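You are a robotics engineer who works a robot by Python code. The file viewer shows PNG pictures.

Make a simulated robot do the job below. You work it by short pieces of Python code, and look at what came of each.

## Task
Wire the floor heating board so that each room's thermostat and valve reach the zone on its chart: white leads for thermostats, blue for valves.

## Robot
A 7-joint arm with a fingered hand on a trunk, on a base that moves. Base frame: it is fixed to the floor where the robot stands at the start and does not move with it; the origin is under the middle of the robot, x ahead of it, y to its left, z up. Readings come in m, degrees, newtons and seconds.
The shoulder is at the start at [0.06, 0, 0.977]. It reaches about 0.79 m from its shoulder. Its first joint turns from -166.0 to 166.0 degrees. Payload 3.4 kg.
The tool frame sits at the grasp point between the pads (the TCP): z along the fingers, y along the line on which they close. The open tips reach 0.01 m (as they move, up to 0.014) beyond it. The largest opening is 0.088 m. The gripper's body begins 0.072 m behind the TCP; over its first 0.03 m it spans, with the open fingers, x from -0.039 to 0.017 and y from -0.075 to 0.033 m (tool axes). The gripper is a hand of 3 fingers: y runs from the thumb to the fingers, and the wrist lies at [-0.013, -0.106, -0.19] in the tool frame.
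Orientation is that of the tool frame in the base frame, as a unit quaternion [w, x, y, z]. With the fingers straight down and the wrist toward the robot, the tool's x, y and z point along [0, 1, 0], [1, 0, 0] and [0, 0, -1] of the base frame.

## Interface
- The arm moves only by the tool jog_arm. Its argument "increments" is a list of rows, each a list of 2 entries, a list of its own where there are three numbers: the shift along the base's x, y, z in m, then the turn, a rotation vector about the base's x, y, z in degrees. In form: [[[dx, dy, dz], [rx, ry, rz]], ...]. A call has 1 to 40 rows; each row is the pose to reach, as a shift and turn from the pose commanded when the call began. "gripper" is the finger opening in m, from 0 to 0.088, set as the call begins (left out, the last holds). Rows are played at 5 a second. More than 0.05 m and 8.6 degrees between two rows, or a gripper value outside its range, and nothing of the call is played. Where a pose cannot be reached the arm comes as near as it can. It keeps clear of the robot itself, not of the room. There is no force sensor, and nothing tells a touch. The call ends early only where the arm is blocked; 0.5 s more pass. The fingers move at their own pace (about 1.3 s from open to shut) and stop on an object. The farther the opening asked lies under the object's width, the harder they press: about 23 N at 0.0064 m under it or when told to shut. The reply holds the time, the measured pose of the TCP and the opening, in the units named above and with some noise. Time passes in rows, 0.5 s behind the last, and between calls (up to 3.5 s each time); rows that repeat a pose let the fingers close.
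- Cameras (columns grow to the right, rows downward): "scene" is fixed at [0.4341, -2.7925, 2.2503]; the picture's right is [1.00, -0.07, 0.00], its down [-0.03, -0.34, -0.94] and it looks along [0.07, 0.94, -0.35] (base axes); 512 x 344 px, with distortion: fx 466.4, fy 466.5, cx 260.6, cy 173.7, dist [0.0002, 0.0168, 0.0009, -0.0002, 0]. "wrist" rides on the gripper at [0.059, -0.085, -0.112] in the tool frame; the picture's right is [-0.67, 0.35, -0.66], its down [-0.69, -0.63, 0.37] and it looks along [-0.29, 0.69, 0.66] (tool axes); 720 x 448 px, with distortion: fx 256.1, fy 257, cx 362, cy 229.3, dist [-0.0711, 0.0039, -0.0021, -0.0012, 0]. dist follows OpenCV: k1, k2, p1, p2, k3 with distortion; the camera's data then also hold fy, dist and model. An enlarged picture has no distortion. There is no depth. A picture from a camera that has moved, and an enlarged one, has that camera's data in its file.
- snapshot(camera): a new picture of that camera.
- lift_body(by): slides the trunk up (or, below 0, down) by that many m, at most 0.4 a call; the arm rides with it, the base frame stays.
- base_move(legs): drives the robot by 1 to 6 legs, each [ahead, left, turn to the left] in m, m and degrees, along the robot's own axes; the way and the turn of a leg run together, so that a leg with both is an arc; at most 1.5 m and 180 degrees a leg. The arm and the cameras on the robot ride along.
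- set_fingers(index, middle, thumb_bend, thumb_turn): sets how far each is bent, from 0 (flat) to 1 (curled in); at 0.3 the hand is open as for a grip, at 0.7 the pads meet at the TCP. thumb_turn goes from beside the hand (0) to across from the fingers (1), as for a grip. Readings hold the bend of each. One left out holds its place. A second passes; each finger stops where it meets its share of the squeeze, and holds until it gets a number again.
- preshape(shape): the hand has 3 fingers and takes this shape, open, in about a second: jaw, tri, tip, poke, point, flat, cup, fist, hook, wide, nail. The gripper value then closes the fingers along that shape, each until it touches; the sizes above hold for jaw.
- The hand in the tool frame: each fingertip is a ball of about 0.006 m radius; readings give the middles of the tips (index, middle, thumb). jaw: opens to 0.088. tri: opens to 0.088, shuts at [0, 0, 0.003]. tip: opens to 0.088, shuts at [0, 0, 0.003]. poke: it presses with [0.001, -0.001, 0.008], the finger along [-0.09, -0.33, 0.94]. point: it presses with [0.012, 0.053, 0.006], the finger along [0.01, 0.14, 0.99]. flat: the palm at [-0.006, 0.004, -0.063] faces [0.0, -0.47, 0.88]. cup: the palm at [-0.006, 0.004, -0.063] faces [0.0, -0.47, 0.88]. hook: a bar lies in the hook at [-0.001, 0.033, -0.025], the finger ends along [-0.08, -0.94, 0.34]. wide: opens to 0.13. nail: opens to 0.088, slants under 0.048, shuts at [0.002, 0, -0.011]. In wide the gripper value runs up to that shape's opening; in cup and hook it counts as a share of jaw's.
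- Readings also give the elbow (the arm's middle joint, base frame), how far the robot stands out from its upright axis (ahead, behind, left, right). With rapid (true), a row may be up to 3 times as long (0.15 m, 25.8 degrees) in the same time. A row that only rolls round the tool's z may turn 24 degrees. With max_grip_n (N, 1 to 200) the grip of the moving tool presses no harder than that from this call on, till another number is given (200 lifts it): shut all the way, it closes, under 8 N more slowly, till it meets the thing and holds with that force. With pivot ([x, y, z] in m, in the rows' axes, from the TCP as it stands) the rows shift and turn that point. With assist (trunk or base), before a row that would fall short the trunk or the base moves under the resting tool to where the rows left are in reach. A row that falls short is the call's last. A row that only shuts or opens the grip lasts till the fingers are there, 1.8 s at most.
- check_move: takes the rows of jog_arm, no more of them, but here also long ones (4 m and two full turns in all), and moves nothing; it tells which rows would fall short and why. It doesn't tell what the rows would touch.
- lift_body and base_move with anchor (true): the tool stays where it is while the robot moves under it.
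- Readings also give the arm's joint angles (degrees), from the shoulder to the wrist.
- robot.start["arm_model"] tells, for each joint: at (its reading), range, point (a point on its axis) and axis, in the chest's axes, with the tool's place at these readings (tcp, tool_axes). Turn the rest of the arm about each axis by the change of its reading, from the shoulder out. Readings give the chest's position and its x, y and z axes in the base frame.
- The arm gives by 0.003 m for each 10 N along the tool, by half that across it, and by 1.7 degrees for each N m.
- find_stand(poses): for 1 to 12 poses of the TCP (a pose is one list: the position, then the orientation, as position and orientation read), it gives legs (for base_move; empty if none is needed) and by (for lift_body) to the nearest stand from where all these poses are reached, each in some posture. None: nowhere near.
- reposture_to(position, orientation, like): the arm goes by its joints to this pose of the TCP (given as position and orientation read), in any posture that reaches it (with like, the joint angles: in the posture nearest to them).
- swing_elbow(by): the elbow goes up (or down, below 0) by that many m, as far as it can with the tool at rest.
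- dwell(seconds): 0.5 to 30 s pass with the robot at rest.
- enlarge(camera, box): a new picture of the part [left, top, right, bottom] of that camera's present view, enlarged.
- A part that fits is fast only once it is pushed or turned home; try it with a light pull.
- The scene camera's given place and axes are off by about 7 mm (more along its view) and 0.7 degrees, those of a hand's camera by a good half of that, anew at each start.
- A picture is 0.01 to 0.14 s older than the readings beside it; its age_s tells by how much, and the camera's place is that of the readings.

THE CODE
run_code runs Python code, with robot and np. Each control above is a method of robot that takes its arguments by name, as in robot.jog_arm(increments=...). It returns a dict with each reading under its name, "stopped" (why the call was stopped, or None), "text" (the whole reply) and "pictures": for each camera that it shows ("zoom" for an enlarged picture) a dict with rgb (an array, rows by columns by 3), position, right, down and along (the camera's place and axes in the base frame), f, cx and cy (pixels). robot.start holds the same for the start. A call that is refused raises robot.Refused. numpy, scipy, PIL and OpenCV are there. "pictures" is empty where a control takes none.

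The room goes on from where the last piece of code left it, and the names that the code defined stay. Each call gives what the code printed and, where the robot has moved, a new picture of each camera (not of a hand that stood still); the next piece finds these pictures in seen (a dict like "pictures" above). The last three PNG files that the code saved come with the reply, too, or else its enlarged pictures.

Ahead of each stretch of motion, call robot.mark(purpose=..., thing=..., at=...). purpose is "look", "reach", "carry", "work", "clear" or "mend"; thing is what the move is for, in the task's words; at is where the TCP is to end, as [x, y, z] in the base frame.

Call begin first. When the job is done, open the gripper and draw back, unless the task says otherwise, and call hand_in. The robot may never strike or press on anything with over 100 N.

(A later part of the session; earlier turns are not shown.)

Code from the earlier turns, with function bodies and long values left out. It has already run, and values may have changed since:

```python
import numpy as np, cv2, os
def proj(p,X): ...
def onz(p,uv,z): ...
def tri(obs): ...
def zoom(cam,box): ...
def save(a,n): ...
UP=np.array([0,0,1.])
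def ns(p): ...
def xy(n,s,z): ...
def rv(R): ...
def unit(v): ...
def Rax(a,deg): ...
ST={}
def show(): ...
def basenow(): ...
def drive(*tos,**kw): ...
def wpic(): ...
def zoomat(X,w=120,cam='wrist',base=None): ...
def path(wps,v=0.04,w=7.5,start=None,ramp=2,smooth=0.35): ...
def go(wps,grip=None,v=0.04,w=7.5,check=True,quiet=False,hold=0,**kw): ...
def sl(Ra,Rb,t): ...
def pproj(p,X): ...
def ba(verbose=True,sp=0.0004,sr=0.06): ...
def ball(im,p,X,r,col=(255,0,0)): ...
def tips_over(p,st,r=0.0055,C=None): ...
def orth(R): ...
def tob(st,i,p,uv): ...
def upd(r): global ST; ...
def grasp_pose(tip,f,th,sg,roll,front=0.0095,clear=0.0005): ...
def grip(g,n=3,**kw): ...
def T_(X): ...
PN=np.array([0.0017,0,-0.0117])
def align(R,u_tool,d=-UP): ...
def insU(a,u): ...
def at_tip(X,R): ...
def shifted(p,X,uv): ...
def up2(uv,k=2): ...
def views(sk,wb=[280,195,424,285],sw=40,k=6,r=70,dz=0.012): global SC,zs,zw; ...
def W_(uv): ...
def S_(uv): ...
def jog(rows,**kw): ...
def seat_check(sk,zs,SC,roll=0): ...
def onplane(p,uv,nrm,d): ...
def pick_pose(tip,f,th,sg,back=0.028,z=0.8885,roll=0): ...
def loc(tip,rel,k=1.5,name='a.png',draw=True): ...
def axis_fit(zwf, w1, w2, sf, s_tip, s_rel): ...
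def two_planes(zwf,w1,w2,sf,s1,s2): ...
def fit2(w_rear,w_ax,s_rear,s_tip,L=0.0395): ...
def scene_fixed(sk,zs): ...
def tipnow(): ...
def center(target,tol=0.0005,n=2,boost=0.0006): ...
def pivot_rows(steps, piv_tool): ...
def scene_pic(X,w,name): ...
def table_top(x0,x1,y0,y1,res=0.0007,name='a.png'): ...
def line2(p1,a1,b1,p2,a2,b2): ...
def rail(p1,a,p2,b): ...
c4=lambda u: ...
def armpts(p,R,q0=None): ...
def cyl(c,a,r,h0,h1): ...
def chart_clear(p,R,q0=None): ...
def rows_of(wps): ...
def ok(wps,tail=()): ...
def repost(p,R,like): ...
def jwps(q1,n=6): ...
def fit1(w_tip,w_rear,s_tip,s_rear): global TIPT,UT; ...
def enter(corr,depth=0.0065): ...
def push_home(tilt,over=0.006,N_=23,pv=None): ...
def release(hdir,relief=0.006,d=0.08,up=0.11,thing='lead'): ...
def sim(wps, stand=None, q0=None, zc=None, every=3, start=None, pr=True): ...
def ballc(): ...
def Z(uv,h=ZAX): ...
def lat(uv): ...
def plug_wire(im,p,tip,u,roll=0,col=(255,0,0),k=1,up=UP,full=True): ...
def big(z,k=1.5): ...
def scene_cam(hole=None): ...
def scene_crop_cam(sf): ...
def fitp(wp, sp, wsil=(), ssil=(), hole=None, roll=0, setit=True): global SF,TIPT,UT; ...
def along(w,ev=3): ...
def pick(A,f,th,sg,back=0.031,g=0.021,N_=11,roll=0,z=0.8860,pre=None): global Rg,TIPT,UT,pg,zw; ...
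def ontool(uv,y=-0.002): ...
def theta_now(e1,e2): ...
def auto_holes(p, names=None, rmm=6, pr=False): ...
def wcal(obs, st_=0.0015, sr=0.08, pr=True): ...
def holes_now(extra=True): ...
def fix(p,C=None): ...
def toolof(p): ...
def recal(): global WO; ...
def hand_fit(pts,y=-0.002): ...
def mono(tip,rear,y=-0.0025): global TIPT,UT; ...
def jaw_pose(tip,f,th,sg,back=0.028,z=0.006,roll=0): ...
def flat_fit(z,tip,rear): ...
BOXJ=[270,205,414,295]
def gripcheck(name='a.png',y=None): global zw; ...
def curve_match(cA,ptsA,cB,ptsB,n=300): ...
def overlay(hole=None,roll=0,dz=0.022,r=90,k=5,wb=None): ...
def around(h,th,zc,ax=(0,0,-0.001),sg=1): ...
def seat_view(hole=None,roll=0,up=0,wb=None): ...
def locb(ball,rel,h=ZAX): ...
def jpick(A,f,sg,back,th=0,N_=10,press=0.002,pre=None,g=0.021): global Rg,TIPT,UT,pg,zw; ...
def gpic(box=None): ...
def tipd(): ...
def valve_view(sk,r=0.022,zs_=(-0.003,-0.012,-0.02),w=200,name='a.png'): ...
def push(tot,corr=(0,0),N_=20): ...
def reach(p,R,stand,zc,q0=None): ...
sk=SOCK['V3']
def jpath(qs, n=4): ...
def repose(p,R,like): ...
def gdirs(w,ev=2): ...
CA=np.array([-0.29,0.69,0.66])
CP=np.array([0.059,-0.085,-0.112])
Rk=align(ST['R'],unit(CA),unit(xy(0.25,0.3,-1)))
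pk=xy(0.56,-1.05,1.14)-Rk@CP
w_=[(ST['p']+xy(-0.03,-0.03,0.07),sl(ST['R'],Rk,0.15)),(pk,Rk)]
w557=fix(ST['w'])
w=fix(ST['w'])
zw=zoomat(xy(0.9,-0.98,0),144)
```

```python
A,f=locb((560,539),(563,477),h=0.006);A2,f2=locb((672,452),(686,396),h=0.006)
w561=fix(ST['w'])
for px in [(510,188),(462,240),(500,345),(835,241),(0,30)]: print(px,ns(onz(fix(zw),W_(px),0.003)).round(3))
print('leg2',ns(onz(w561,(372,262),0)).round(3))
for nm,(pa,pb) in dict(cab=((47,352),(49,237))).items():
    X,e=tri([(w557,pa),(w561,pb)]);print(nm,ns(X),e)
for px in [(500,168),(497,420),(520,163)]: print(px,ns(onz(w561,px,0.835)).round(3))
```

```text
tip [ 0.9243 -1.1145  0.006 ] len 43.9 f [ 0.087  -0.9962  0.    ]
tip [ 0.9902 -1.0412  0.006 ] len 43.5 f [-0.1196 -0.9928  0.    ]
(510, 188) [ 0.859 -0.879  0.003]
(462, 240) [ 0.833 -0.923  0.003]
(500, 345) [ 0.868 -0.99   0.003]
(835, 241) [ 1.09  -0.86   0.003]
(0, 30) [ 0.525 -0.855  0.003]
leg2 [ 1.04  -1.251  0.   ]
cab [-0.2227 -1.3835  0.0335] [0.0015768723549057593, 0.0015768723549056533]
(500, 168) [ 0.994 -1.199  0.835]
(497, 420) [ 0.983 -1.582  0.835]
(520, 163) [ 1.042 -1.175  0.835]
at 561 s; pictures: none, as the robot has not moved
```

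```python
A,f=A2.copy(),f2.copy()
pg,Rg=pick_pose(A,f,15,-1,0.028,0.0046);print(ns(pg))
st=(0.48,-1.19,0)
w_=[(xy(0.90,-1.22,0.27),sl(ST['R'],Rg,0.55)),(pg+xy(-0.01,-0.02,0.09),Rg),(pg+[0,0,0.016],Rg),(pg,Rg)]
qp=sim(w_,stand=st,zc=0.528)
def roll_lift(pg,Rg,f,sg,pts):
    # pts: (pinch shift n,s,z ; roll deg thumb down ; pin-down deg)
    P0=pg+Rg@PN;out=[];u=Rg.T@f
    for dn,ds,dz,r,pd in pts:
        R_=Rax(f,-sg*r)@Rg
        if pd: ax=np.cross(f,-UP);R_=Rax(unit(ax),pd)@R_
        out.append((P0+xy(dn,ds,dz)-R_@PN,R_))
    return out
wl=roll_lift(pg,Rg,f,-1,[(0,0,0.012,3,0),(0.01,-0.005,0.055,40,0),(0.02,-0.02,0.125,70,0),(0.0,-0.06,0.22,88,8),(-0.04,-0.13,0.38,90,30),(-0.06,-0.18,0.52,90,50)])
for p_,R_ in wl: print(ns(p_).round(3),'cam',ns(p_+R_@[0.058,-0.101,-0.124]).round(3),'wrist',ns(p_+R_@[-0.013,-0.106,-0.19]).round(3),'g',(R_.T@-UP).round(2))
ql=sim(wl,stand=st,zc=0.528,q0=qp,every=2)
```

```text
[ 0.993  -1.018  -0.0063]
0 [ 87.  53.  75.  92. -35.  83. -64.] err 0.000 elb [ 0.58 -1.4   0.68] wr [ 0.89 -1.45  0.63]
3 [ 88.  48.  74. 113. -38.  54. -41.] err 0.000 elb [ 0.58 -1.39  0.7 ] wr [ 0.87 -1.36  0.57]
6 [ 58.  35.  49. 127. -53.  17.   2.] err 0.000 elb [ 0.65 -1.32  0.73] wr [ 0.85 -1.26  0.5 ]
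9 [-32.  44. -25. 122. -35. -12.  37.] err 0.000 elb [ 0.72 -1.09  0.69] wr [ 0.86 -1.15  0.42]
12 [-56.  72. -34. 101.  -5.  -5.  48.] err 0.000 elb [ 0.7  -0.99  0.58] wr [ 0.88 -1.04  0.33]
15 [-62. 102. -43.  67.  10.  13.  63.] err 0.000 elb [ 0.68 -0.98  0.45] wr [ 0.89 -0.97  0.22]
17 [-59. 112. -46.  53.  11.  17.  67.] err 0.000 elb [ 0.68 -1.    0.41] wr [ 0.89 -0.97  0.18]
[ 0.994 -1.018  0.006] cam [ 0.898 -0.918  0.105] wrist [ 0.883 -0.968  0.187] g [ 0.26 -0.05  0.96]
[ 1.01  -1.024  0.051] cam [ 0.877 -0.919  0.067] wrist [ 0.814 -0.963  0.126] g [ 0.2  -0.64  0.74]
[ 1.023 -1.039  0.126] cam [ 0.902 -0.936  0.067] wrist [ 0.817 -0.978  0.09 ] g [ 0.09 -0.94  0.33]
[ 1.004 -1.079  0.224] cam [ 0.908 -0.966  0.14 ] wrist [ 0.821 -1.007  0.13 ] g [-0.13 -0.99  0.07]
[ 0.964 -1.149  0.382] cam [ 0.875 -1.01   0.339] wrist [ 0.788 -1.042  0.309] g [-0.48 -0.87  0.13]
[ 0.944 -1.198  0.521] cam [ 0.856 -1.052  0.524] wrist [ 0.771 -1.071  0.481] g [-0.74 -0.64  0.2 ]
0 [-63. 112. -48.  58.  12.  15.  70.] err 0.000 elb [ 0.67 -0.99  0.41] wr [ 0.88 -0.97  0.19]
2 [-77. 118. -58.  64.  14.  15.  88.] err 0.016 elb [ 0.62 -0.98  0.39] wr [ 0.86 -0.95  0.19]
4 [-83. 118. -60.  64. -11.  23. 124.] err 0.077 elb [ 0.6  -0.97  0.39] wr [ 0.83 -0.91  0.2 ]
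6 [-75. 118. -49.  56. -49.  45. 152.] err 0.053 elb [ 0.62 -0.98  0.39] wr [ 0.82 -0.93  0.15]
8 [-64. 118. -37.  47. -72.  67. 159.] err 0.046 elb [ 0.65 -1.    0.38] wr [ 0.82 -0.94  0.13]
10 [-55. 118. -30.  43. -87.  85. 164.] err 0.042 elb [ 0.68 -1.02  0.38] wr [ 0.84 -0.95  0.12]
12 [-60. 114. -31.  60. -82.  92. 172.] err 0.004 elb [ 0.67 -1.    0.39] wr [ 0.82 -1.    0.12]
14 [-88. 118. -51.  85. -46.  69. 172.] err 0.006 elb [ 0.58 -0.97  0.39] wr [ 0.81 -1.02  0.19]
16 [-108.  118.  -58.  106.  -20.   47.  172.] err 0.022 elb [ 0.5  -0.97  0.39] wr [ 0.79 -1.01  0.27]
18 [-113.  118.  -63.  123.  -12.   34.  172.] err 0.006 elb [ 0.48 -0.97  0.39] wr [ 0.78 -1.04  0.35]
20 [-112.  110.  -74.  136.  -12.   21.  169.] err 0.000 elb [ 0.48 -0.95  0.43] wr [ 0.77 -1.06  0.44]
22 [-110.  105.  -82.  140.  -13.   16.  166.] err 0.000 elb [ 0.49 -0.94  0.46] wr [ 0.77 -1.07  0.48]
at 561 s; pictures: none, as the robot has not moved
```

```python
for st in [(0.47,-1.19,0),(0.45,-1.19,10)]:
    r_=reach(pg,Rg,st,0.528,[-28,108,0,50,10,-5,-70]);print(st,r_)
    wl=roll_lift(pg,Rg,f,-1,[(0,0,0.012,3,0),(0.02,-0.005,0.065,35,0),(0.04,-0.02,0.15,65,0),(0.04,-0.05,0.25,85,8),(0.0,-0.12,0.39,90,30),(-0.03,-0.16,0.52,90,50)])
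    ql=sim(wl,stand=st,zc=0.528,q0=r_[0],every=2)
for p_,R_ in wl: print(ns(p_).round(3),'cam',ns(p_+R_@[0.058,-0.101,-0.124]).round(3),'wrist',ns(p_+R_@[-0.013,-0.106,-0.19]).round(3),'g',(R_.T@-UP).round(2))
```

```text
(0.47, -1.19, 0) ([-32.0, 103.0, -1.0, 49.0, 98.0, -32.0, -72.0], np.float64(0.0), np.float64(0.0), 'elb', [0.74, -1.06, 0.44], 'wr', [0.89, -0.97, 0.18])
0 [-34. 100.  -4.  53.  95. -32. -65.] err 0.000 elb [ 0.74 -1.05  0.45] wr [ 0.89 -0.97  0.18]
2 [-43.  98. -12.  61.  87. -36. -43.] err 0.000 elb [ 0.72 -1.02  0.46] wr [ 0.86 -0.96  0.18]
4 [-49. 103. -17.  60.  83. -47. -29.] err 0.000 elb [ 0.7  -1.01  0.44] wr [ 0.84 -0.96  0.16]
6 [-52. 107. -20.  57.  84. -59. -23.] err 0.000 elb [ 0.69 -1.01  0.42] wr [ 0.83 -0.97  0.14]
8 [-53. 111. -24.  53.  85. -71. -19.] err 0.000 elb [ 0.68 -1.01  0.41] wr [ 0.83 -0.97  0.13]
10 [-54. 111. -28.  55.  86. -81. -12.] err 0.000 elb [ 0.68 -1.01  0.41] wr [ 0.84 -0.98  0.14]
12 [-55. 105. -31.  64.  89. -90.  -1.] err 0.000 elb [ 0.69 -1.    0.43] wr [ 0.85 -1.    0.17]
14 [-58.  90. -31.  85.  90. -87.  14.] err 0.000 elb [ 0.68 -0.98  0.5 ] wr [ 0.85 -1.01  0.23]
16 [-61.  75. -33. 104.  90. -84.  27.] err 0.000 elb [ 0.67 -0.97  0.57] wr [ 0.83 -1.03  0.3 ]
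18 [-65.  57. -38. 119.  87. -78.  33.] err 0.000 elb [ 0.65 -0.99  0.65] wr [ 0.82 -1.04  0.39]
20 [-70.  39. -45. 128.  82. -75.  32.] err 0.000 elb [ 0.62 -1.03  0.71] wr [ 0.8  -1.05  0.47]
21 [-71.  35. -46. 130.  81. -74.  31.] err 0.000 elb [ 0.61 -1.04  0.73] wr [ 0.8  -1.05  0.48]
(0.45, -1.19, 10) ([-19.0, 106.0, 0.0, 42.0, 101.0, -32.0, -80.0], np.float64(0.0), np.float64(0.0), 'elb', [0.72, -1.06, 0.42], 'wr', [0.89, -0.97, 0.18])
0 [-21. 103.  -3.  47.  98. -31. -72.] err 0.000 elb [ 0.72 -1.05  0.44] wr [ 0.89 -0.97  0.18]
2 [-30. 100. -14.  56.  89. -34. -47.] err 0.000 elb [ 0.71 -1.02  0.45] wr [ 0.86 -0.96  0.18]
4 [-37. 105. -19.  56.  84. -45. -31.] err 0.000 elb [ 0.69 -1.01  0.43] wr [ 0.84 -0.96  0.16]
6 [-39. 109. -23.  53.  84. -57. -24.] err 0.000 elb [ 0.67 -1.01  0.41] wr [ 0.83 -0.97  0.14]
8 [-40. 113. -27.  49.  85. -68. -21.] err 0.000 elb [ 0.67 -1.02  0.4 ] wr [ 0.83 -0.97  0.13]
10 [-40. 113. -30.  50.  86. -79. -14.] err 0.000 elb [ 0.67 -1.02  0.4 ] wr [ 0.84 -0.98  0.14]
12 [-41. 107. -33.  59.  88. -87.  -3.] err 0.000 elb [ 0.67 -1.    0.42] wr [ 0.85 -1.    0.17]
14 [-46.  92. -33.  81.  90. -85.  13.] err 0.000 elb [ 0.67 -0.98  0.49] wr [ 0.85 -1.01  0.23]
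16 [-49.  77. -35. 100.  89. -81.  26.] err 0.000 elb [ 0.66 -0.97  0.56] wr [ 0.83 -1.03  0.3 ]
18 [-54.  60. -40. 116.  85. -75.  33.] err 0.000 elb [ 0.64 -0.98  0.64] wr [ 0.82 -1.04  0.39]
20 [-58.  43. -47. 125.  81. -71.  33.] err 0.000 elb [ 0.6  -1.01  0.7 ] wr [ 0.8  -1.05  0.47]
21 [-60.  39. -49. 126.  80. -70.  32.] err 0.000 elb [ 0.6  -1.02  0.72] wr [ 0.8  -1.05  0.48]
[ 0.994 -1.018  0.006] cam [ 0.898 -0.918  0.105] wrist [ 0.883 -0.968  0.187] g [ 0.26 -0.05  0.96]
[ 1.019 -1.024  0.061] cam [ 0.888 -0.919  0.089] wrist [ 0.831 -0.964  0.153] g [ 0.21 -0.57  0.79]
[ 1.043 -1.039  0.15 ] cam [ 0.917 -0.935  0.103] wrist [ 0.834 -0.977  0.133] g [ 0.11 -0.91  0.41]
[ 1.044 -1.069  0.253] cam [ 0.943 -0.956  0.175] wrist [ 0.856 -0.997  0.17 ] g [-0.11 -0.99  0.12]
[ 1.004 -1.139  0.392] cam [ 0.915 -1.     0.349] wrist [ 0.828 -1.032  0.319] g [-0.48 -0.87  0.13]
[ 0.974 -1.178  0.521] cam [ 0.886 -1.032  0.524] wrist [ 0.801 -1.051  0.481] g [-0.74 -0.64  0.2 ]
at 561 s; pictures: none, as the robot has not moved
```

```python
st=(0.47,-1.19,0);ph_=pg+xy(-0.115,-0.03,0.12)
r_=reach(ph_,Rg,basenow(),0.528,[-32,95,0,58,98,-32,-72]);print(r_)
dz=0.528-ST['chest position'][2]
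for p_,R_ in jpath([r_[0]],8): print((ns(p_)+[0,0,dz]).round(2),'cam',(ns(p_+R_@[0.058,-0.101,-0.124])+[0,0,dz]).round(2))
print(ST['trunk travel left (down, up)'],dz)
```

```text
([-31.0, 73.0, -2.0, 84.0, 88.0, -30.0, -62.0], np.float64(0.0), np.float64(0.0), 'elb', [0.64, -1.07, 0.57], 'wr', [0.78, -1.0, 0.3])
[ 0.79 -1.32  0.39] cam [ 0.74 -1.38  0.54]
[ 0.84 -1.22  0.35] cam [ 0.78 -1.3   0.49]
[ 0.88 -1.13  0.31] cam [ 0.81 -1.22  0.44]
[ 0.9  -1.07  0.26] cam [ 0.82 -1.13  0.4 ]
[ 0.9  -1.03  0.2 ] cam [ 0.82 -1.06  0.35]
[ 0.9  -1.02  0.15] cam [ 0.81 -1.01  0.3 ]
[ 0.89 -1.03  0.12] cam [ 0.8  -0.97  0.25]
[ 0.88 -1.05  0.11] cam [ 0.79 -0.95  0.22]
[-0.563, 0.027] -0.5612999999999999
at 561 s; pictures: none, as the robot has not moved
```

```python
robot.mark(purpose='mend',thing='blue lead that fell on the floor',at=pg.tolist())
upd(robot.lift_body(by=-0.4));upd(robot.lift_body(by=-0.16))
ph_=pg+xy(-0.115,-0.01,0.075);r_=reach(ph_,Rg,basenow(),ST['chest position'][2],[-32,95,0,58,98,-32,-72]);print(r_)
repose(ph_,Rg,r_[0]);drive((0.47,-1.19,0))
zw=zoomat(A-f*0.02,144);save(plug_wire(np.clip(big(zw)*1.5,0,255).astype(np.uint8),fix(zw),A,f,0,k=1.5),'a.png')
```

```text
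([-32.0, 84.0, -0.0, 71.0, 91.0, -32.0, -65.0], np.float64(0.0), np.float64(0.0), 'elb', [0.64, -1.06, 0.52], 'wr', [0.78, -0.98, 0.26])
t 571.9 stop None tcp ns [ 0.8783 -1.0277  0.0669] gap 0.021 q [-31.4, 82.7, 0.5, 72.9, 89.9, -32.9, -64.3] elbow [ 0.64 -1.06  0.52] base [ 0.355 -1.199] -0.1
  tips [[0.0019, 0.0162, -0.0114], [-0.0082, -0.0021, -0.0405], [0.0024, -0.0169, -0.012]] bend [0.71, 0.93, 0.5, 1.0] out [0.573, 0.272, 0.294, 0.273]
t 573.2 stop None tcp ns [ 0.9944 -1.0189  0.0675] gap 0.021 q [-31.3, 83.2, 0.6, 72.4, 89.9, -33.0, -64.4] elbow [ 0.76 -1.06  0.52] base [ 0.478 -1.19 ] -0.2
  tips [[0.0019, 0.0162, -0.0114], [-0.0082, -0.0021, -0.0405], [0.0024, -0.0169, -0.012]] bend [0.71, 0.93, 0.5, 1.0] out [0.573, 0.268, 0.294, 0.277]
at 573 s; pictures: scene, wrist, a.png
```

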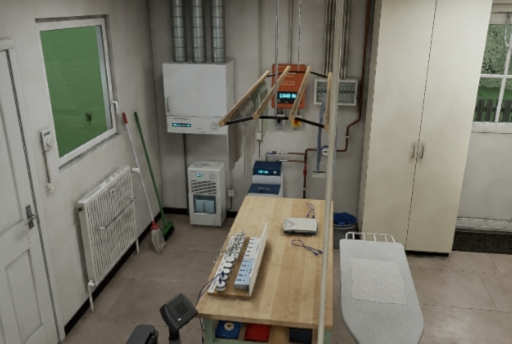

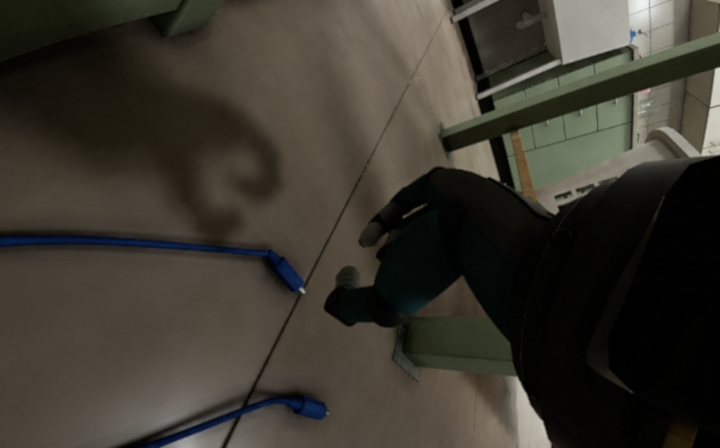

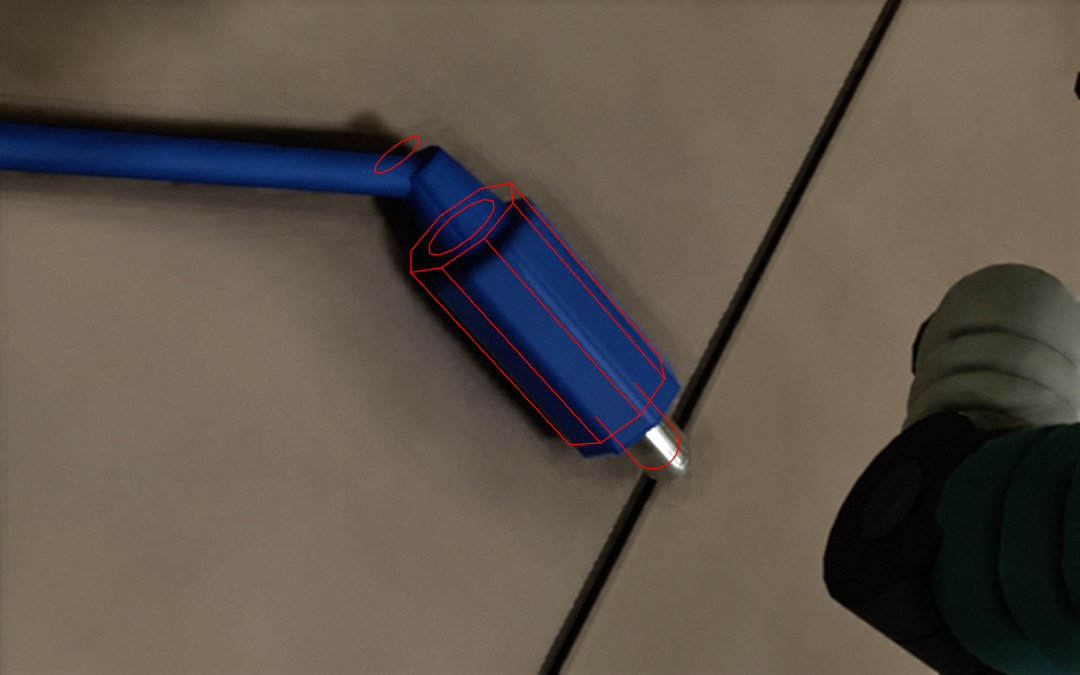

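```python
A,f=locb((665,456),(423,167),h=0.006)
def descend(pg,Rg,g=0.021):
    rows=path([(pg+[0,0,0.012],Rg)],v=0.025);last=rows[-1]
    rows+=[[(np.array(last[0])+[0,0,-d]).tolist(),last[1]] for d in(0.007,0.012)]
    t=robot.check_move(increments=rows)['text'];assert t.startswith('every'),t
    upd(robot.jog_arm(increments=rows,gripper=g));show();print('err',(ns(ST['p']-pg)*1e3).round(1),'pinch z',(ST['p']+ST['R']@PN)[2],'plug in tool',T_(A-f*0.028))
def bright(im,m=105): return np.clip(im*np.clip(m/im.mean(),1,3),0,255).astype(np.uint8)
pg,Rg=pick_pose(A,f,17,-1,0.028,0.0042);descend(pg,Rg)
zw=zoom('wrist',BOXJ);save(plug_wire(bright(big(zw)),fix(zw),A,f,0,k=1.5),'a.png')
```

```text
tip [ 0.9899 -1.0432  0.006 ] len 45.0 f [-0.1477 -0.989   0.    ]
t 575.7 stop None tcp ns [ 0.9964 -1.0205 -0.0047] gap 0.0206 q [-30.0, 102.7, 4.4, 48.1, 95.0, -37.8, -74.1] elbow [ 0.75 -1.07  0.43] base [ 0.478 -1.19 ] -0.2
  tips [[0.0019, 0.0157, -0.0114], [-0.0082, -0.0021, -0.0405], [0.0012, -0.017, -0.0128]] bend [0.72, 0.93, 0.5, 1.0] out [0.573, 0.268, 0.299, 0.277]
err [3.1 0.  1.8] pinch z 0.005999017515512087 plug in tool [  1.2  -3.  -11.6]
at 576 s; pictures: scene, wrist, a.png
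```

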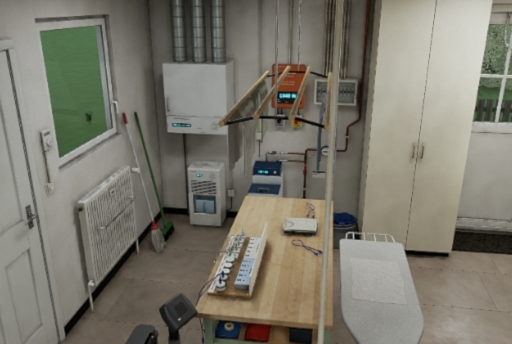

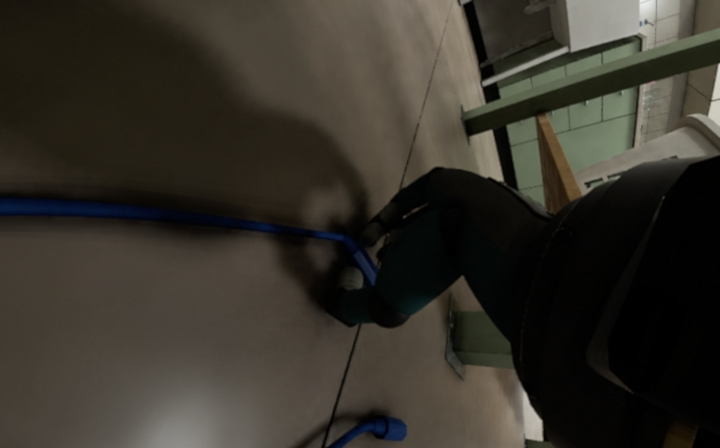

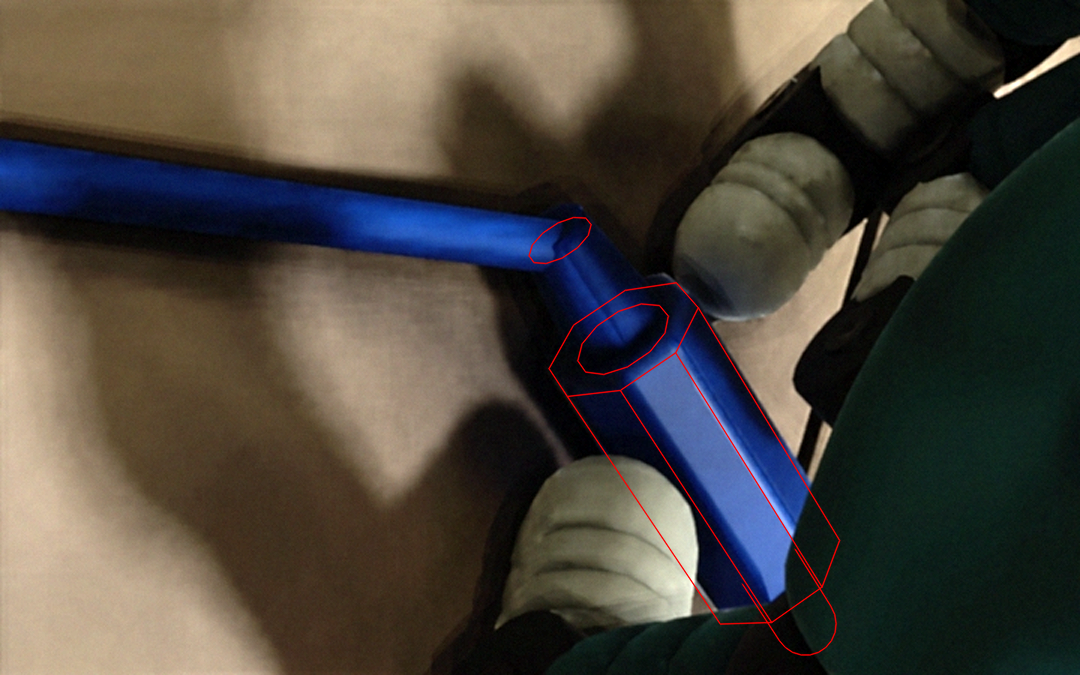

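```python
upd(robot.jog_arm(increments=[[[0,0,-0.0008],[0,0,0]]],gripper=0.0,max_grip_n=9));show();print('plug in tool',T_(A-f*0.028),tipd())
zw=zoom('wrist',BOXJ);save(plug_wire(bright(big(zw)),fix(zw),A,f,0,k=1.5),'a.png')
pg=ST['p'].copy();Rg=ST['R'].copy();UT=Rg.T@f;TIPT=Rg.T@(A-pg)
wl=roll_lift(pg,Rg,f,-1,[(0,0,0.012,3,0),(0.015,-0.003,0.065,35,0),(0.03,-0.015,0.15,65,0),(0.025,-0.05,0.25,85,8),(-0.03,-0.13,0.39,90,30),(-0.08,-0.22,0.52,90,50)])
ql=sim(wl,every=2);print(ok(wl));gdirs(wl,2)
Ri=insU(8,UT);ph=at_tip(sk+[0,0,0.012],Ri)
sim([(xy(0.40,-0.575,1.05),sl(wl[-1][1],Ri,0.5)),(ph+[0,0,0.045],Ri),(ph,Ri)],stand=(-0.13,-0.52,0),q0=ql,zc=0.93)
```

```text
t 576.6 stop None tcp ns [ 0.9993 -1.0225 -0.0035] gap 0.0166 q [-29.8, 103.1, 4.5, 47.2, 95.2, -37.9, -74.7] elbow [ 0.74 -1.06  0.43] base [ 0.478 -1.19 ] -0.2
  tips [[0.0021, 0.0119, -0.0109], [-0.0082, -0.0021, -0.0405], [0.0011, -0.0142, -0.0121]] bend [0.73, 0.93, 0.5, 1.0] out [0.574, 0.268, 0.299, 0.277]
plug in tool [  3.   -6.2 -10.9] 26.1
0 [-32.  99.   1.  54.  92. -38. -66.] err 0.000 elb [ 0.75 -1.06  0.45] wr [ 0.89 -0.96  0.19]
2 [-40.  97.  -6.  63.  83. -43. -44.] err 0.000 elb [ 0.74 -1.03  0.46] wr [ 0.86 -0.96  0.18]
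4 [-46. 101. -10.  61.  80. -55. -32.] err 0.000 elb [ 0.72 -1.02  0.44] wr [ 0.84 -0.96  0.16]
6 [-49. 106. -14.  57.  81. -67. -26.] err 0.000 elb [ 0.7  -1.01  0.42] wr [ 0.83 -0.96  0.14]
8 [-51. 109. -18.  54.  81. -79. -21.] err 0.000 elb [ 0.7  -1.01  0.41] wr [ 0.83 -0.96  0.13]
10 [-52. 106. -21.  59.  83. -89. -12.] err 0.000 elb [ 0.7  -1.01  0.42] wr [ 0.84 -0.97  0.15]
12 [-52.  97. -23.  73.  85. -96.   2.] err 0.000 elb [ 0.7  -1.    0.46] wr [ 0.85 -0.99  0.19]
14 [-55.  80. -23.  96.  87. -94.  17.] err 0.000 elb [ 0.7  -0.98  0.54] wr [ 0.83 -1.01  0.26]
16 [-56.  64. -25. 115.  87. -91.  29.] err 0.000 elb [ 0.69 -0.99  0.61] wr [ 0.81 -1.04  0.33]
18 [-58.  44. -31. 132.  82. -86.  36.] err 0.000 elb [ 0.66 -1.03  0.69] wr [ 0.79 -1.07  0.41]
20 [-61.  24. -38. 143.  74. -84.  35.] err 0.000 elb [ 0.62 -1.09  0.75] wr [ 0.77 -1.1   0.47]
21 [-61.  20. -40. 144.  72. -84.  34.] err 0.000 elb [ 0.61 -1.1   0.76] wr [ 0.76 -1.11  0.49]
(True, 'every row is in reach')
0 [ 1.   -1.02  0.01] g along -0.0 finger -0.06 outward 1.0
2 [ 1.01 -1.02  0.03] g along 0.0 finger -0.27 outward 0.96
4 [ 1.02 -1.03  0.05] g along 0.0 finger -0.51 outward 0.86
6 [ 1.03 -1.03  0.09] g along 0.0 finger -0.71 outward 0.7
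8 [ 1.04 -1.04  0.13] g along -0.0 finger -0.87 outward 0.49
10 [ 1.04 -1.05  0.2 ] g along 0.06 finger -0.96 outward 0.26
12 [ 1.03 -1.08  0.27] g along 0.18 finger -0.98 outward 0.07
14 [ 1.01 -1.12  0.34] g along 0.35 finger -0.94 outward 0.03
16 [ 0.98 -1.16  0.4 ] g along 0.51 finger -0.86 outward -0.01
18 [ 0.95 -1.2   0.46] g along 0.65 finger -0.76 outward -0.01
20 [ 0.93 -1.23  0.51] g along 0.75 finger -0.66 outward -0.01
21 [ 0.93 -1.24  0.52] g along 0.77 finger -0.64 outward -0.01
0 [-62.  16. -41. 144.  71. -84.  31.] err 0.000 elb [-0.   -0.45  1.17] wr [ 0.16 -0.43  0.91]
3 [-63.  -4. -44. 132.  70. -77.  11.] err 0.000 elb [-0.04 -0.52  1.19] wr [ 0.2  -0.43  1.02]
6 [-55.  17. -49. 106.  90. -51.   9.] err 0.000 elb [ 0.01 -0.45  1.17] wr [ 0.3  -0.44  1.06]
9 [-37.  37. -41.  81. 113. -39.   3.] err 0.000 elb [ 0.08 -0.43  1.12] wr [ 0.39 -0.45  1.05]
11 [-38.  40. -42.  84. 110. -37.  11.] err 0.000 elb [ 0.09 -0.42  1.11] wr [ 0.39 -0.45  1.02]
at 577 s; pictures: scene, wrist, a.png
```

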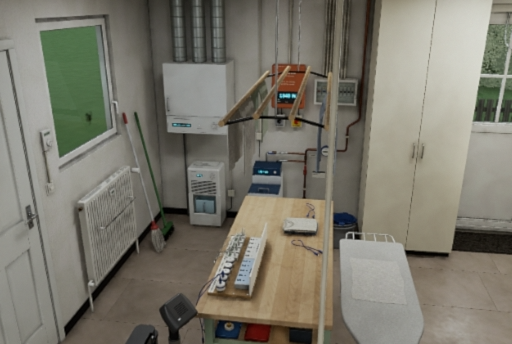

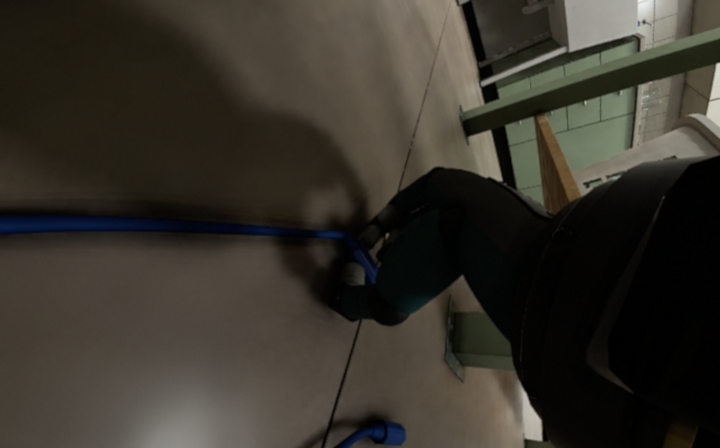

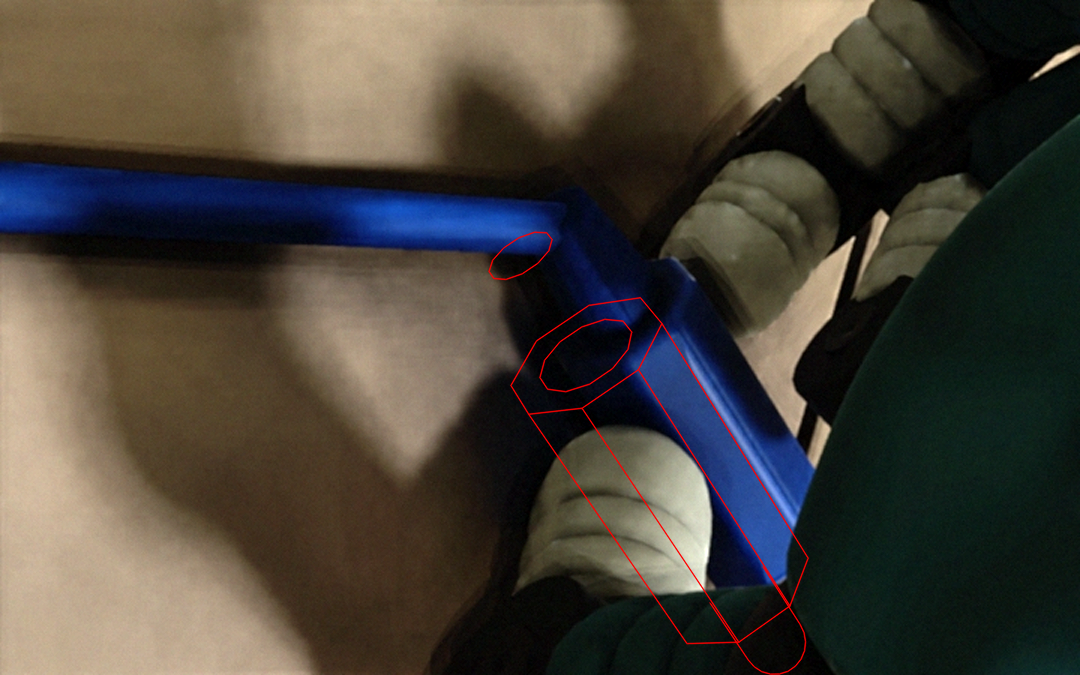

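```python
r=robot.snapshot(camera='wrist');print({k:v for k,v in r.items() if k not in('pictures',)})
zw=zoom('wrist',BOXJ);ST['p'],ST['R']=toolof(zw)
c=np.array([0.0017,-0.0012,-0.011]);TIPT=c+UT*0.028
save(plug_wire(bright(big(zw)),fix(zw),tipnow(),ST['R']@UT,0,k=1.5),'a.png');save(bright(big(zw)),'b.png')
```

```text
{'stopped': None, 'text': 'taken', 'taken': ''}
at 577 s; pictures: a.png, b.png
```

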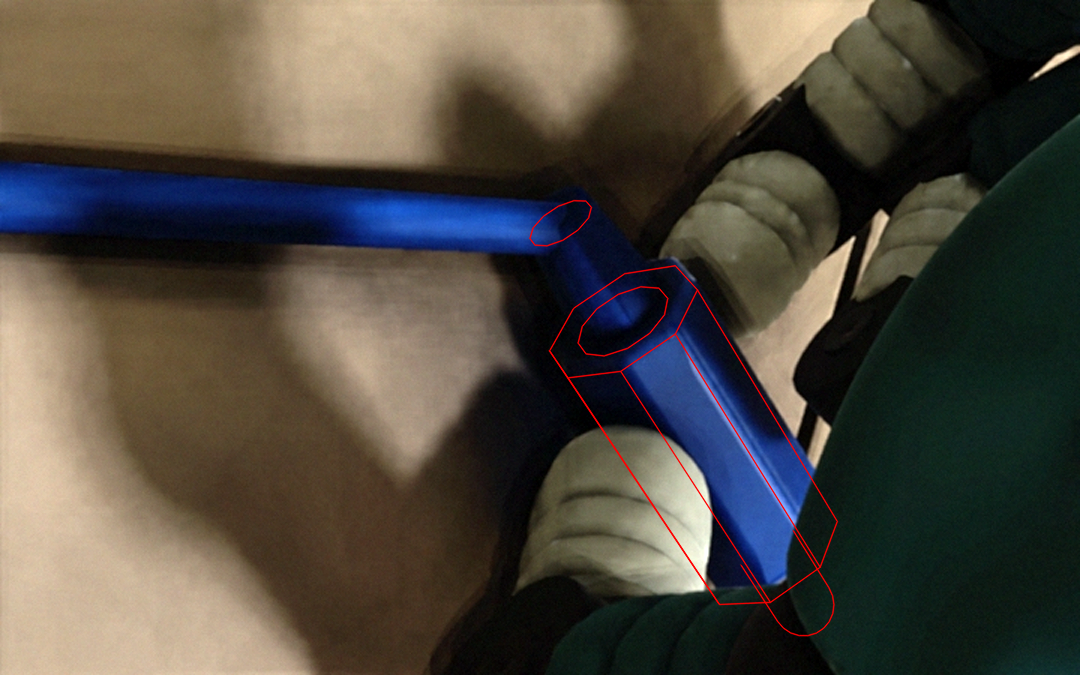

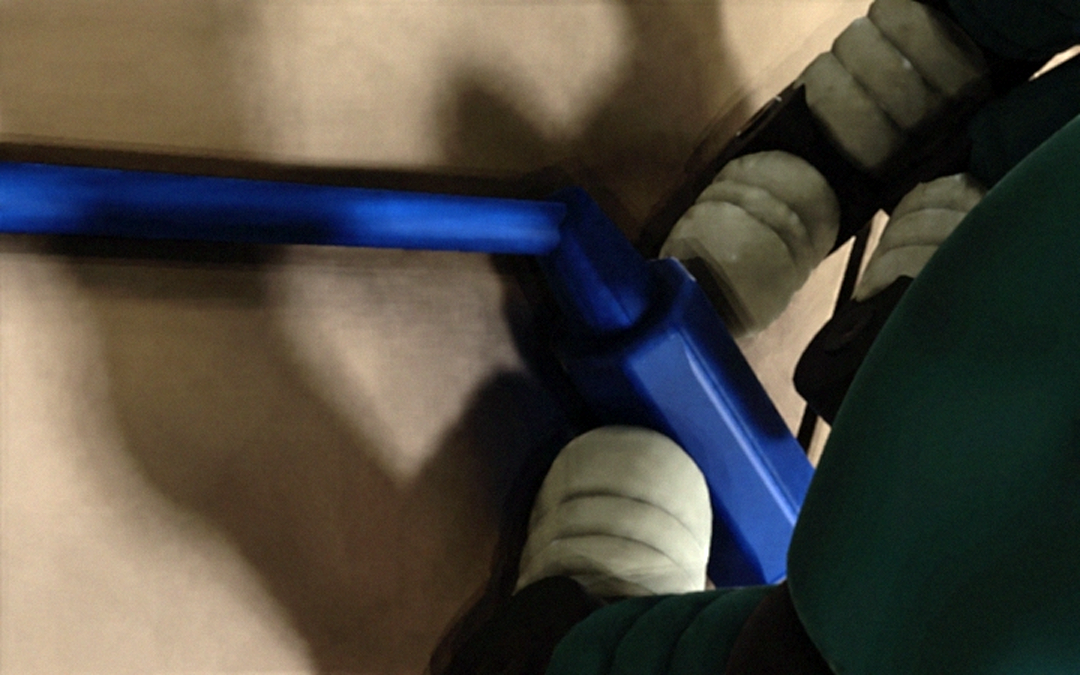

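```python
upd(robot.jog_arm(increments=[[[0,0,0.0018],[0,0,0]]]*2,gripper=0.0,max_grip_n=10));show();print(tipd(),(ST['p']+ST['R']@PN)[2])
zw=zoom('wrist',BOXJ);ST['p'],ST['R']=toolof(zw)
save(plug_wire(bright(big(zw)),fix(zw),tipnow(),ST['R']@UT,0,k=1.5),'a.png')
```

```text
t 577.6 stop None tcp ns [ 0.9976 -1.0204 -0.0054] gap 0.012 q [-29.9, 103.2, 4.6, 47.2, 95.2, -38.0, -74.7] elbow [ 0.75 -1.07  0.43] base [ 0.478 -1.19 ] -0.2
  tips [[0.0025, 0.0094, -0.0116], [-0.0075, -0.002, -0.0456], [0.0015, -0.0111, -0.0138]] bend [0.74, 0.98, 0.5, 1.0] out [0.571, 0.268, 0.299, 0.277]
20.5 0.005328086873263879
at 578 s; pictures: scene, wrist, a.png
```

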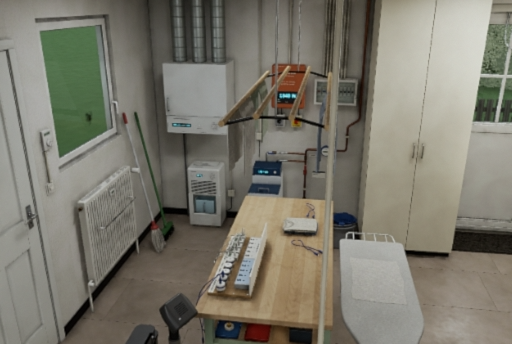

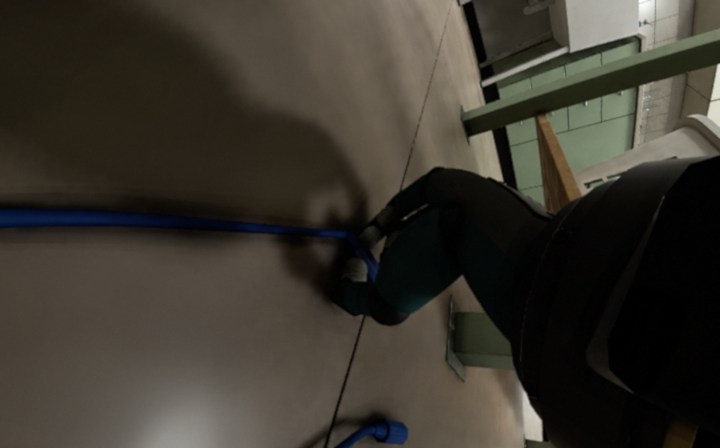

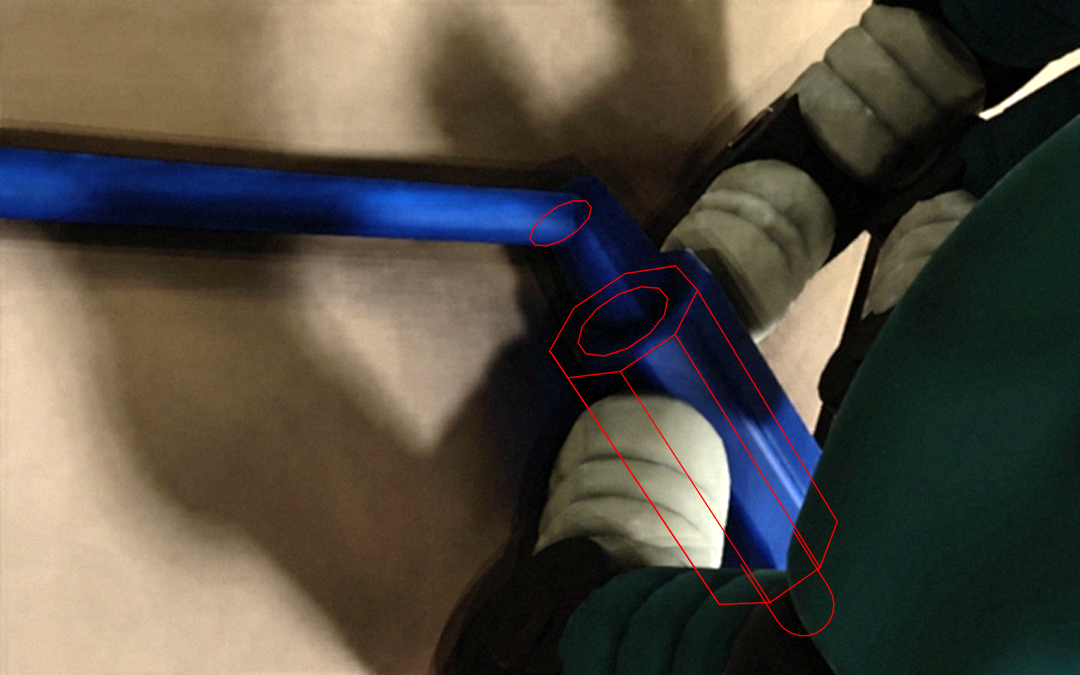

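```python
TIPT=np.array([0.002,-0.001,-0.0115])+UT*0.028
pg=ST['p'].copy();Rg=ST['R'].copy();g0=gpic(BOXJ)
wl=roll_lift(pg,Rg,f,-1,[(0,0,0.012,3,0),(0.015,-0.003,0.065,35,0),(0.03,-0.015,0.15,65,0),(0.025,-0.05,0.25,85,8),(-0.025,-0.13,0.39,90,30),(-0.07,-0.21,0.52,90,50)])
robot.mark(purpose='carry',thing='blue lead plug to valve 3 (STUDY) socket',at=(sk+[0,0,0.03]).tolist())
go(wl,w=8.3);g1=gpic(BOXJ);save(np.hstack([g0,g1]),'c.png');print(tipd())
```

```text
t 583.2 stop None tcp ns [ 0.9327 -1.2287  0.5216] gap 0.0081 q [-49.4, 18.4, -26.5, 142.2, 71.4, -87.3, 31.1] elbow [ 0.62 -1.12  0.76] base [ 0.478 -1.19 ] -0.2
  tips [[0.0032, 0.0085, -0.0099], [-0.0064, -0.002, -0.0471], [0.0024, -0.0116, -0.0124]] bend [0.74, 0.99, 0.5, 1.0] out [0.459, 0.268, 0.275, 0.277]
  err mm [-5.7  1.5  0.1] deg [-0.01  0.3   0.2 ] rows 21
20.1
at 583 s; pictures: scene, wrist, c.png
```

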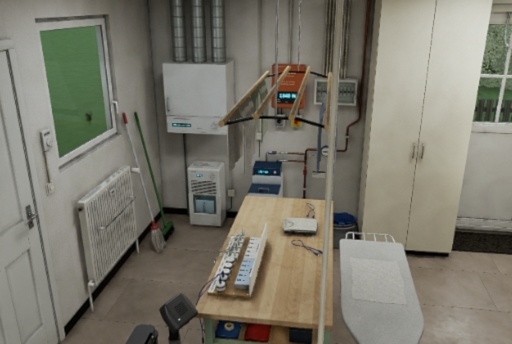

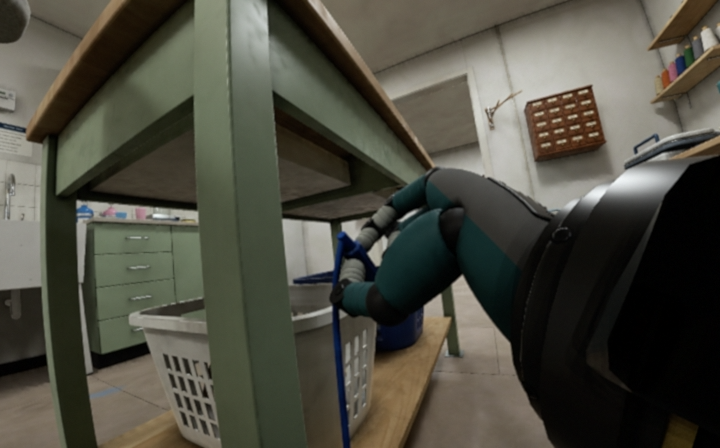

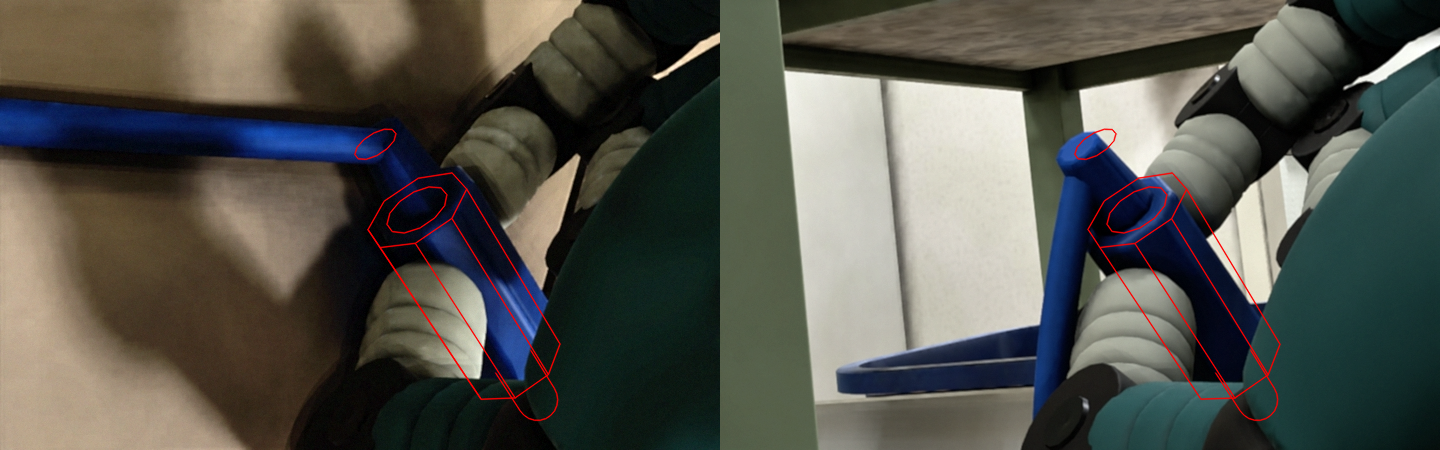

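```python
th_=np.radians(13);UT=np.array([-np.cos(th_),0,np.sin(th_)]);TIPT=np.array([0.002,-0.0018,-0.0107])+UT*0.028
drive((0.20,-1.15,0),(0.08,-1.04,0),(-0.10,-0.94,0),(-0.13,-0.53,0));g1=gpic(BOXJ)
assert tipd()>17 and not ST['stopped']
upd(robot.lift_body(by=0.4));show();g2=gpic(BOXJ)
save(np.hstack([g1,g2]),'c.png')
assert tipd()>17
Ri=insU(8,UT);ph=at_tip(sk+[0,0,0.010],Ri)
go([(xy(0.41,-0.575,1.04),sl(ST['R'],Ri,0.5)),(ph+[0,0,0.045],Ri),(ph,Ri)])
recal();overlay(wb=BOXJ)
```

```text
t 593.0 stop None tcp ns [ 0.325  -0.5772  0.5207] gap 0.0081 q [-49.3, 18.4, -26.6, 142.3, 71.3, -87.3, 31.2] elbow [ 0.01 -0.46  0.76] base [-0.136 -0.54 ] 0.0
  tips [[0.0032, 0.0085, -0.0099], [-0.0064, -0.002, -0.0471], [0.0024, -0.0116, -0.0124]] bend [0.74, 0.99, 0.5, 1.0] out [0.459, 0.266, 0.272, 0.271]
t 598.6 stop None tcp ns [ 0.3241 -0.5763  0.9199] gap 0.0081 q [-48.8, 18.4, -26.1, 142.3, 71.2, -87.4, 31.2] elbow [ 0.01 -0.46  1.16] base [-0.132 -0.538] 0.1
  tips [[0.0032, 0.0085, -0.0099], [-0.0064, -0.002, -0.0471], [0.0024, -0.0116, -0.0124]] bend [0.74, 0.99, 0.5, 1.0] out [0.459, 0.266, 0.272, 0.271]
t 602.6 stop None tcp ns [ 0.5607 -0.5775  0.97  ] gap 0.0063 q [-30.1, 38.6, -27.1, 82.1, 97.2, -45.9, 18.8] elbow [ 0.1  -0.46  1.11] base [-0.132 -0.538] 0.1
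  tips [[0.0032, 0.0085, -0.0099], [-0.0073, -0.0016, -0.0475], [0.0021, -0.0121, -0.0105]] bend [0.74, 1.0, 0.5, 1.0] out [0.693, 0.266, 0.272, 0.271]
  err mm [ 2.8 -1.4 -1.5] deg [ 0.15 -0.08 -0.01] rows 11
wcal ['V2', 'ZV2', 'ZV3', 'ZV4', 'ZV5'] shift [-0.64 -0.91 -0.74] sd [0.29 0.18 0.28] rot [0.01 0.02 0.01] rms mm 0.04
WO [-0.64 -0.91 -0.74] 5
sock in wrist pic [887.5517 702.7002] in scene pic [455.0695 684.8821]
tip-sock [ 2.1 -2.3  7.8] u [ 0.0009  0.0031 -1.    ]
at 603 s; pictures: scene, wrist, c.png, a.png, b.png
```

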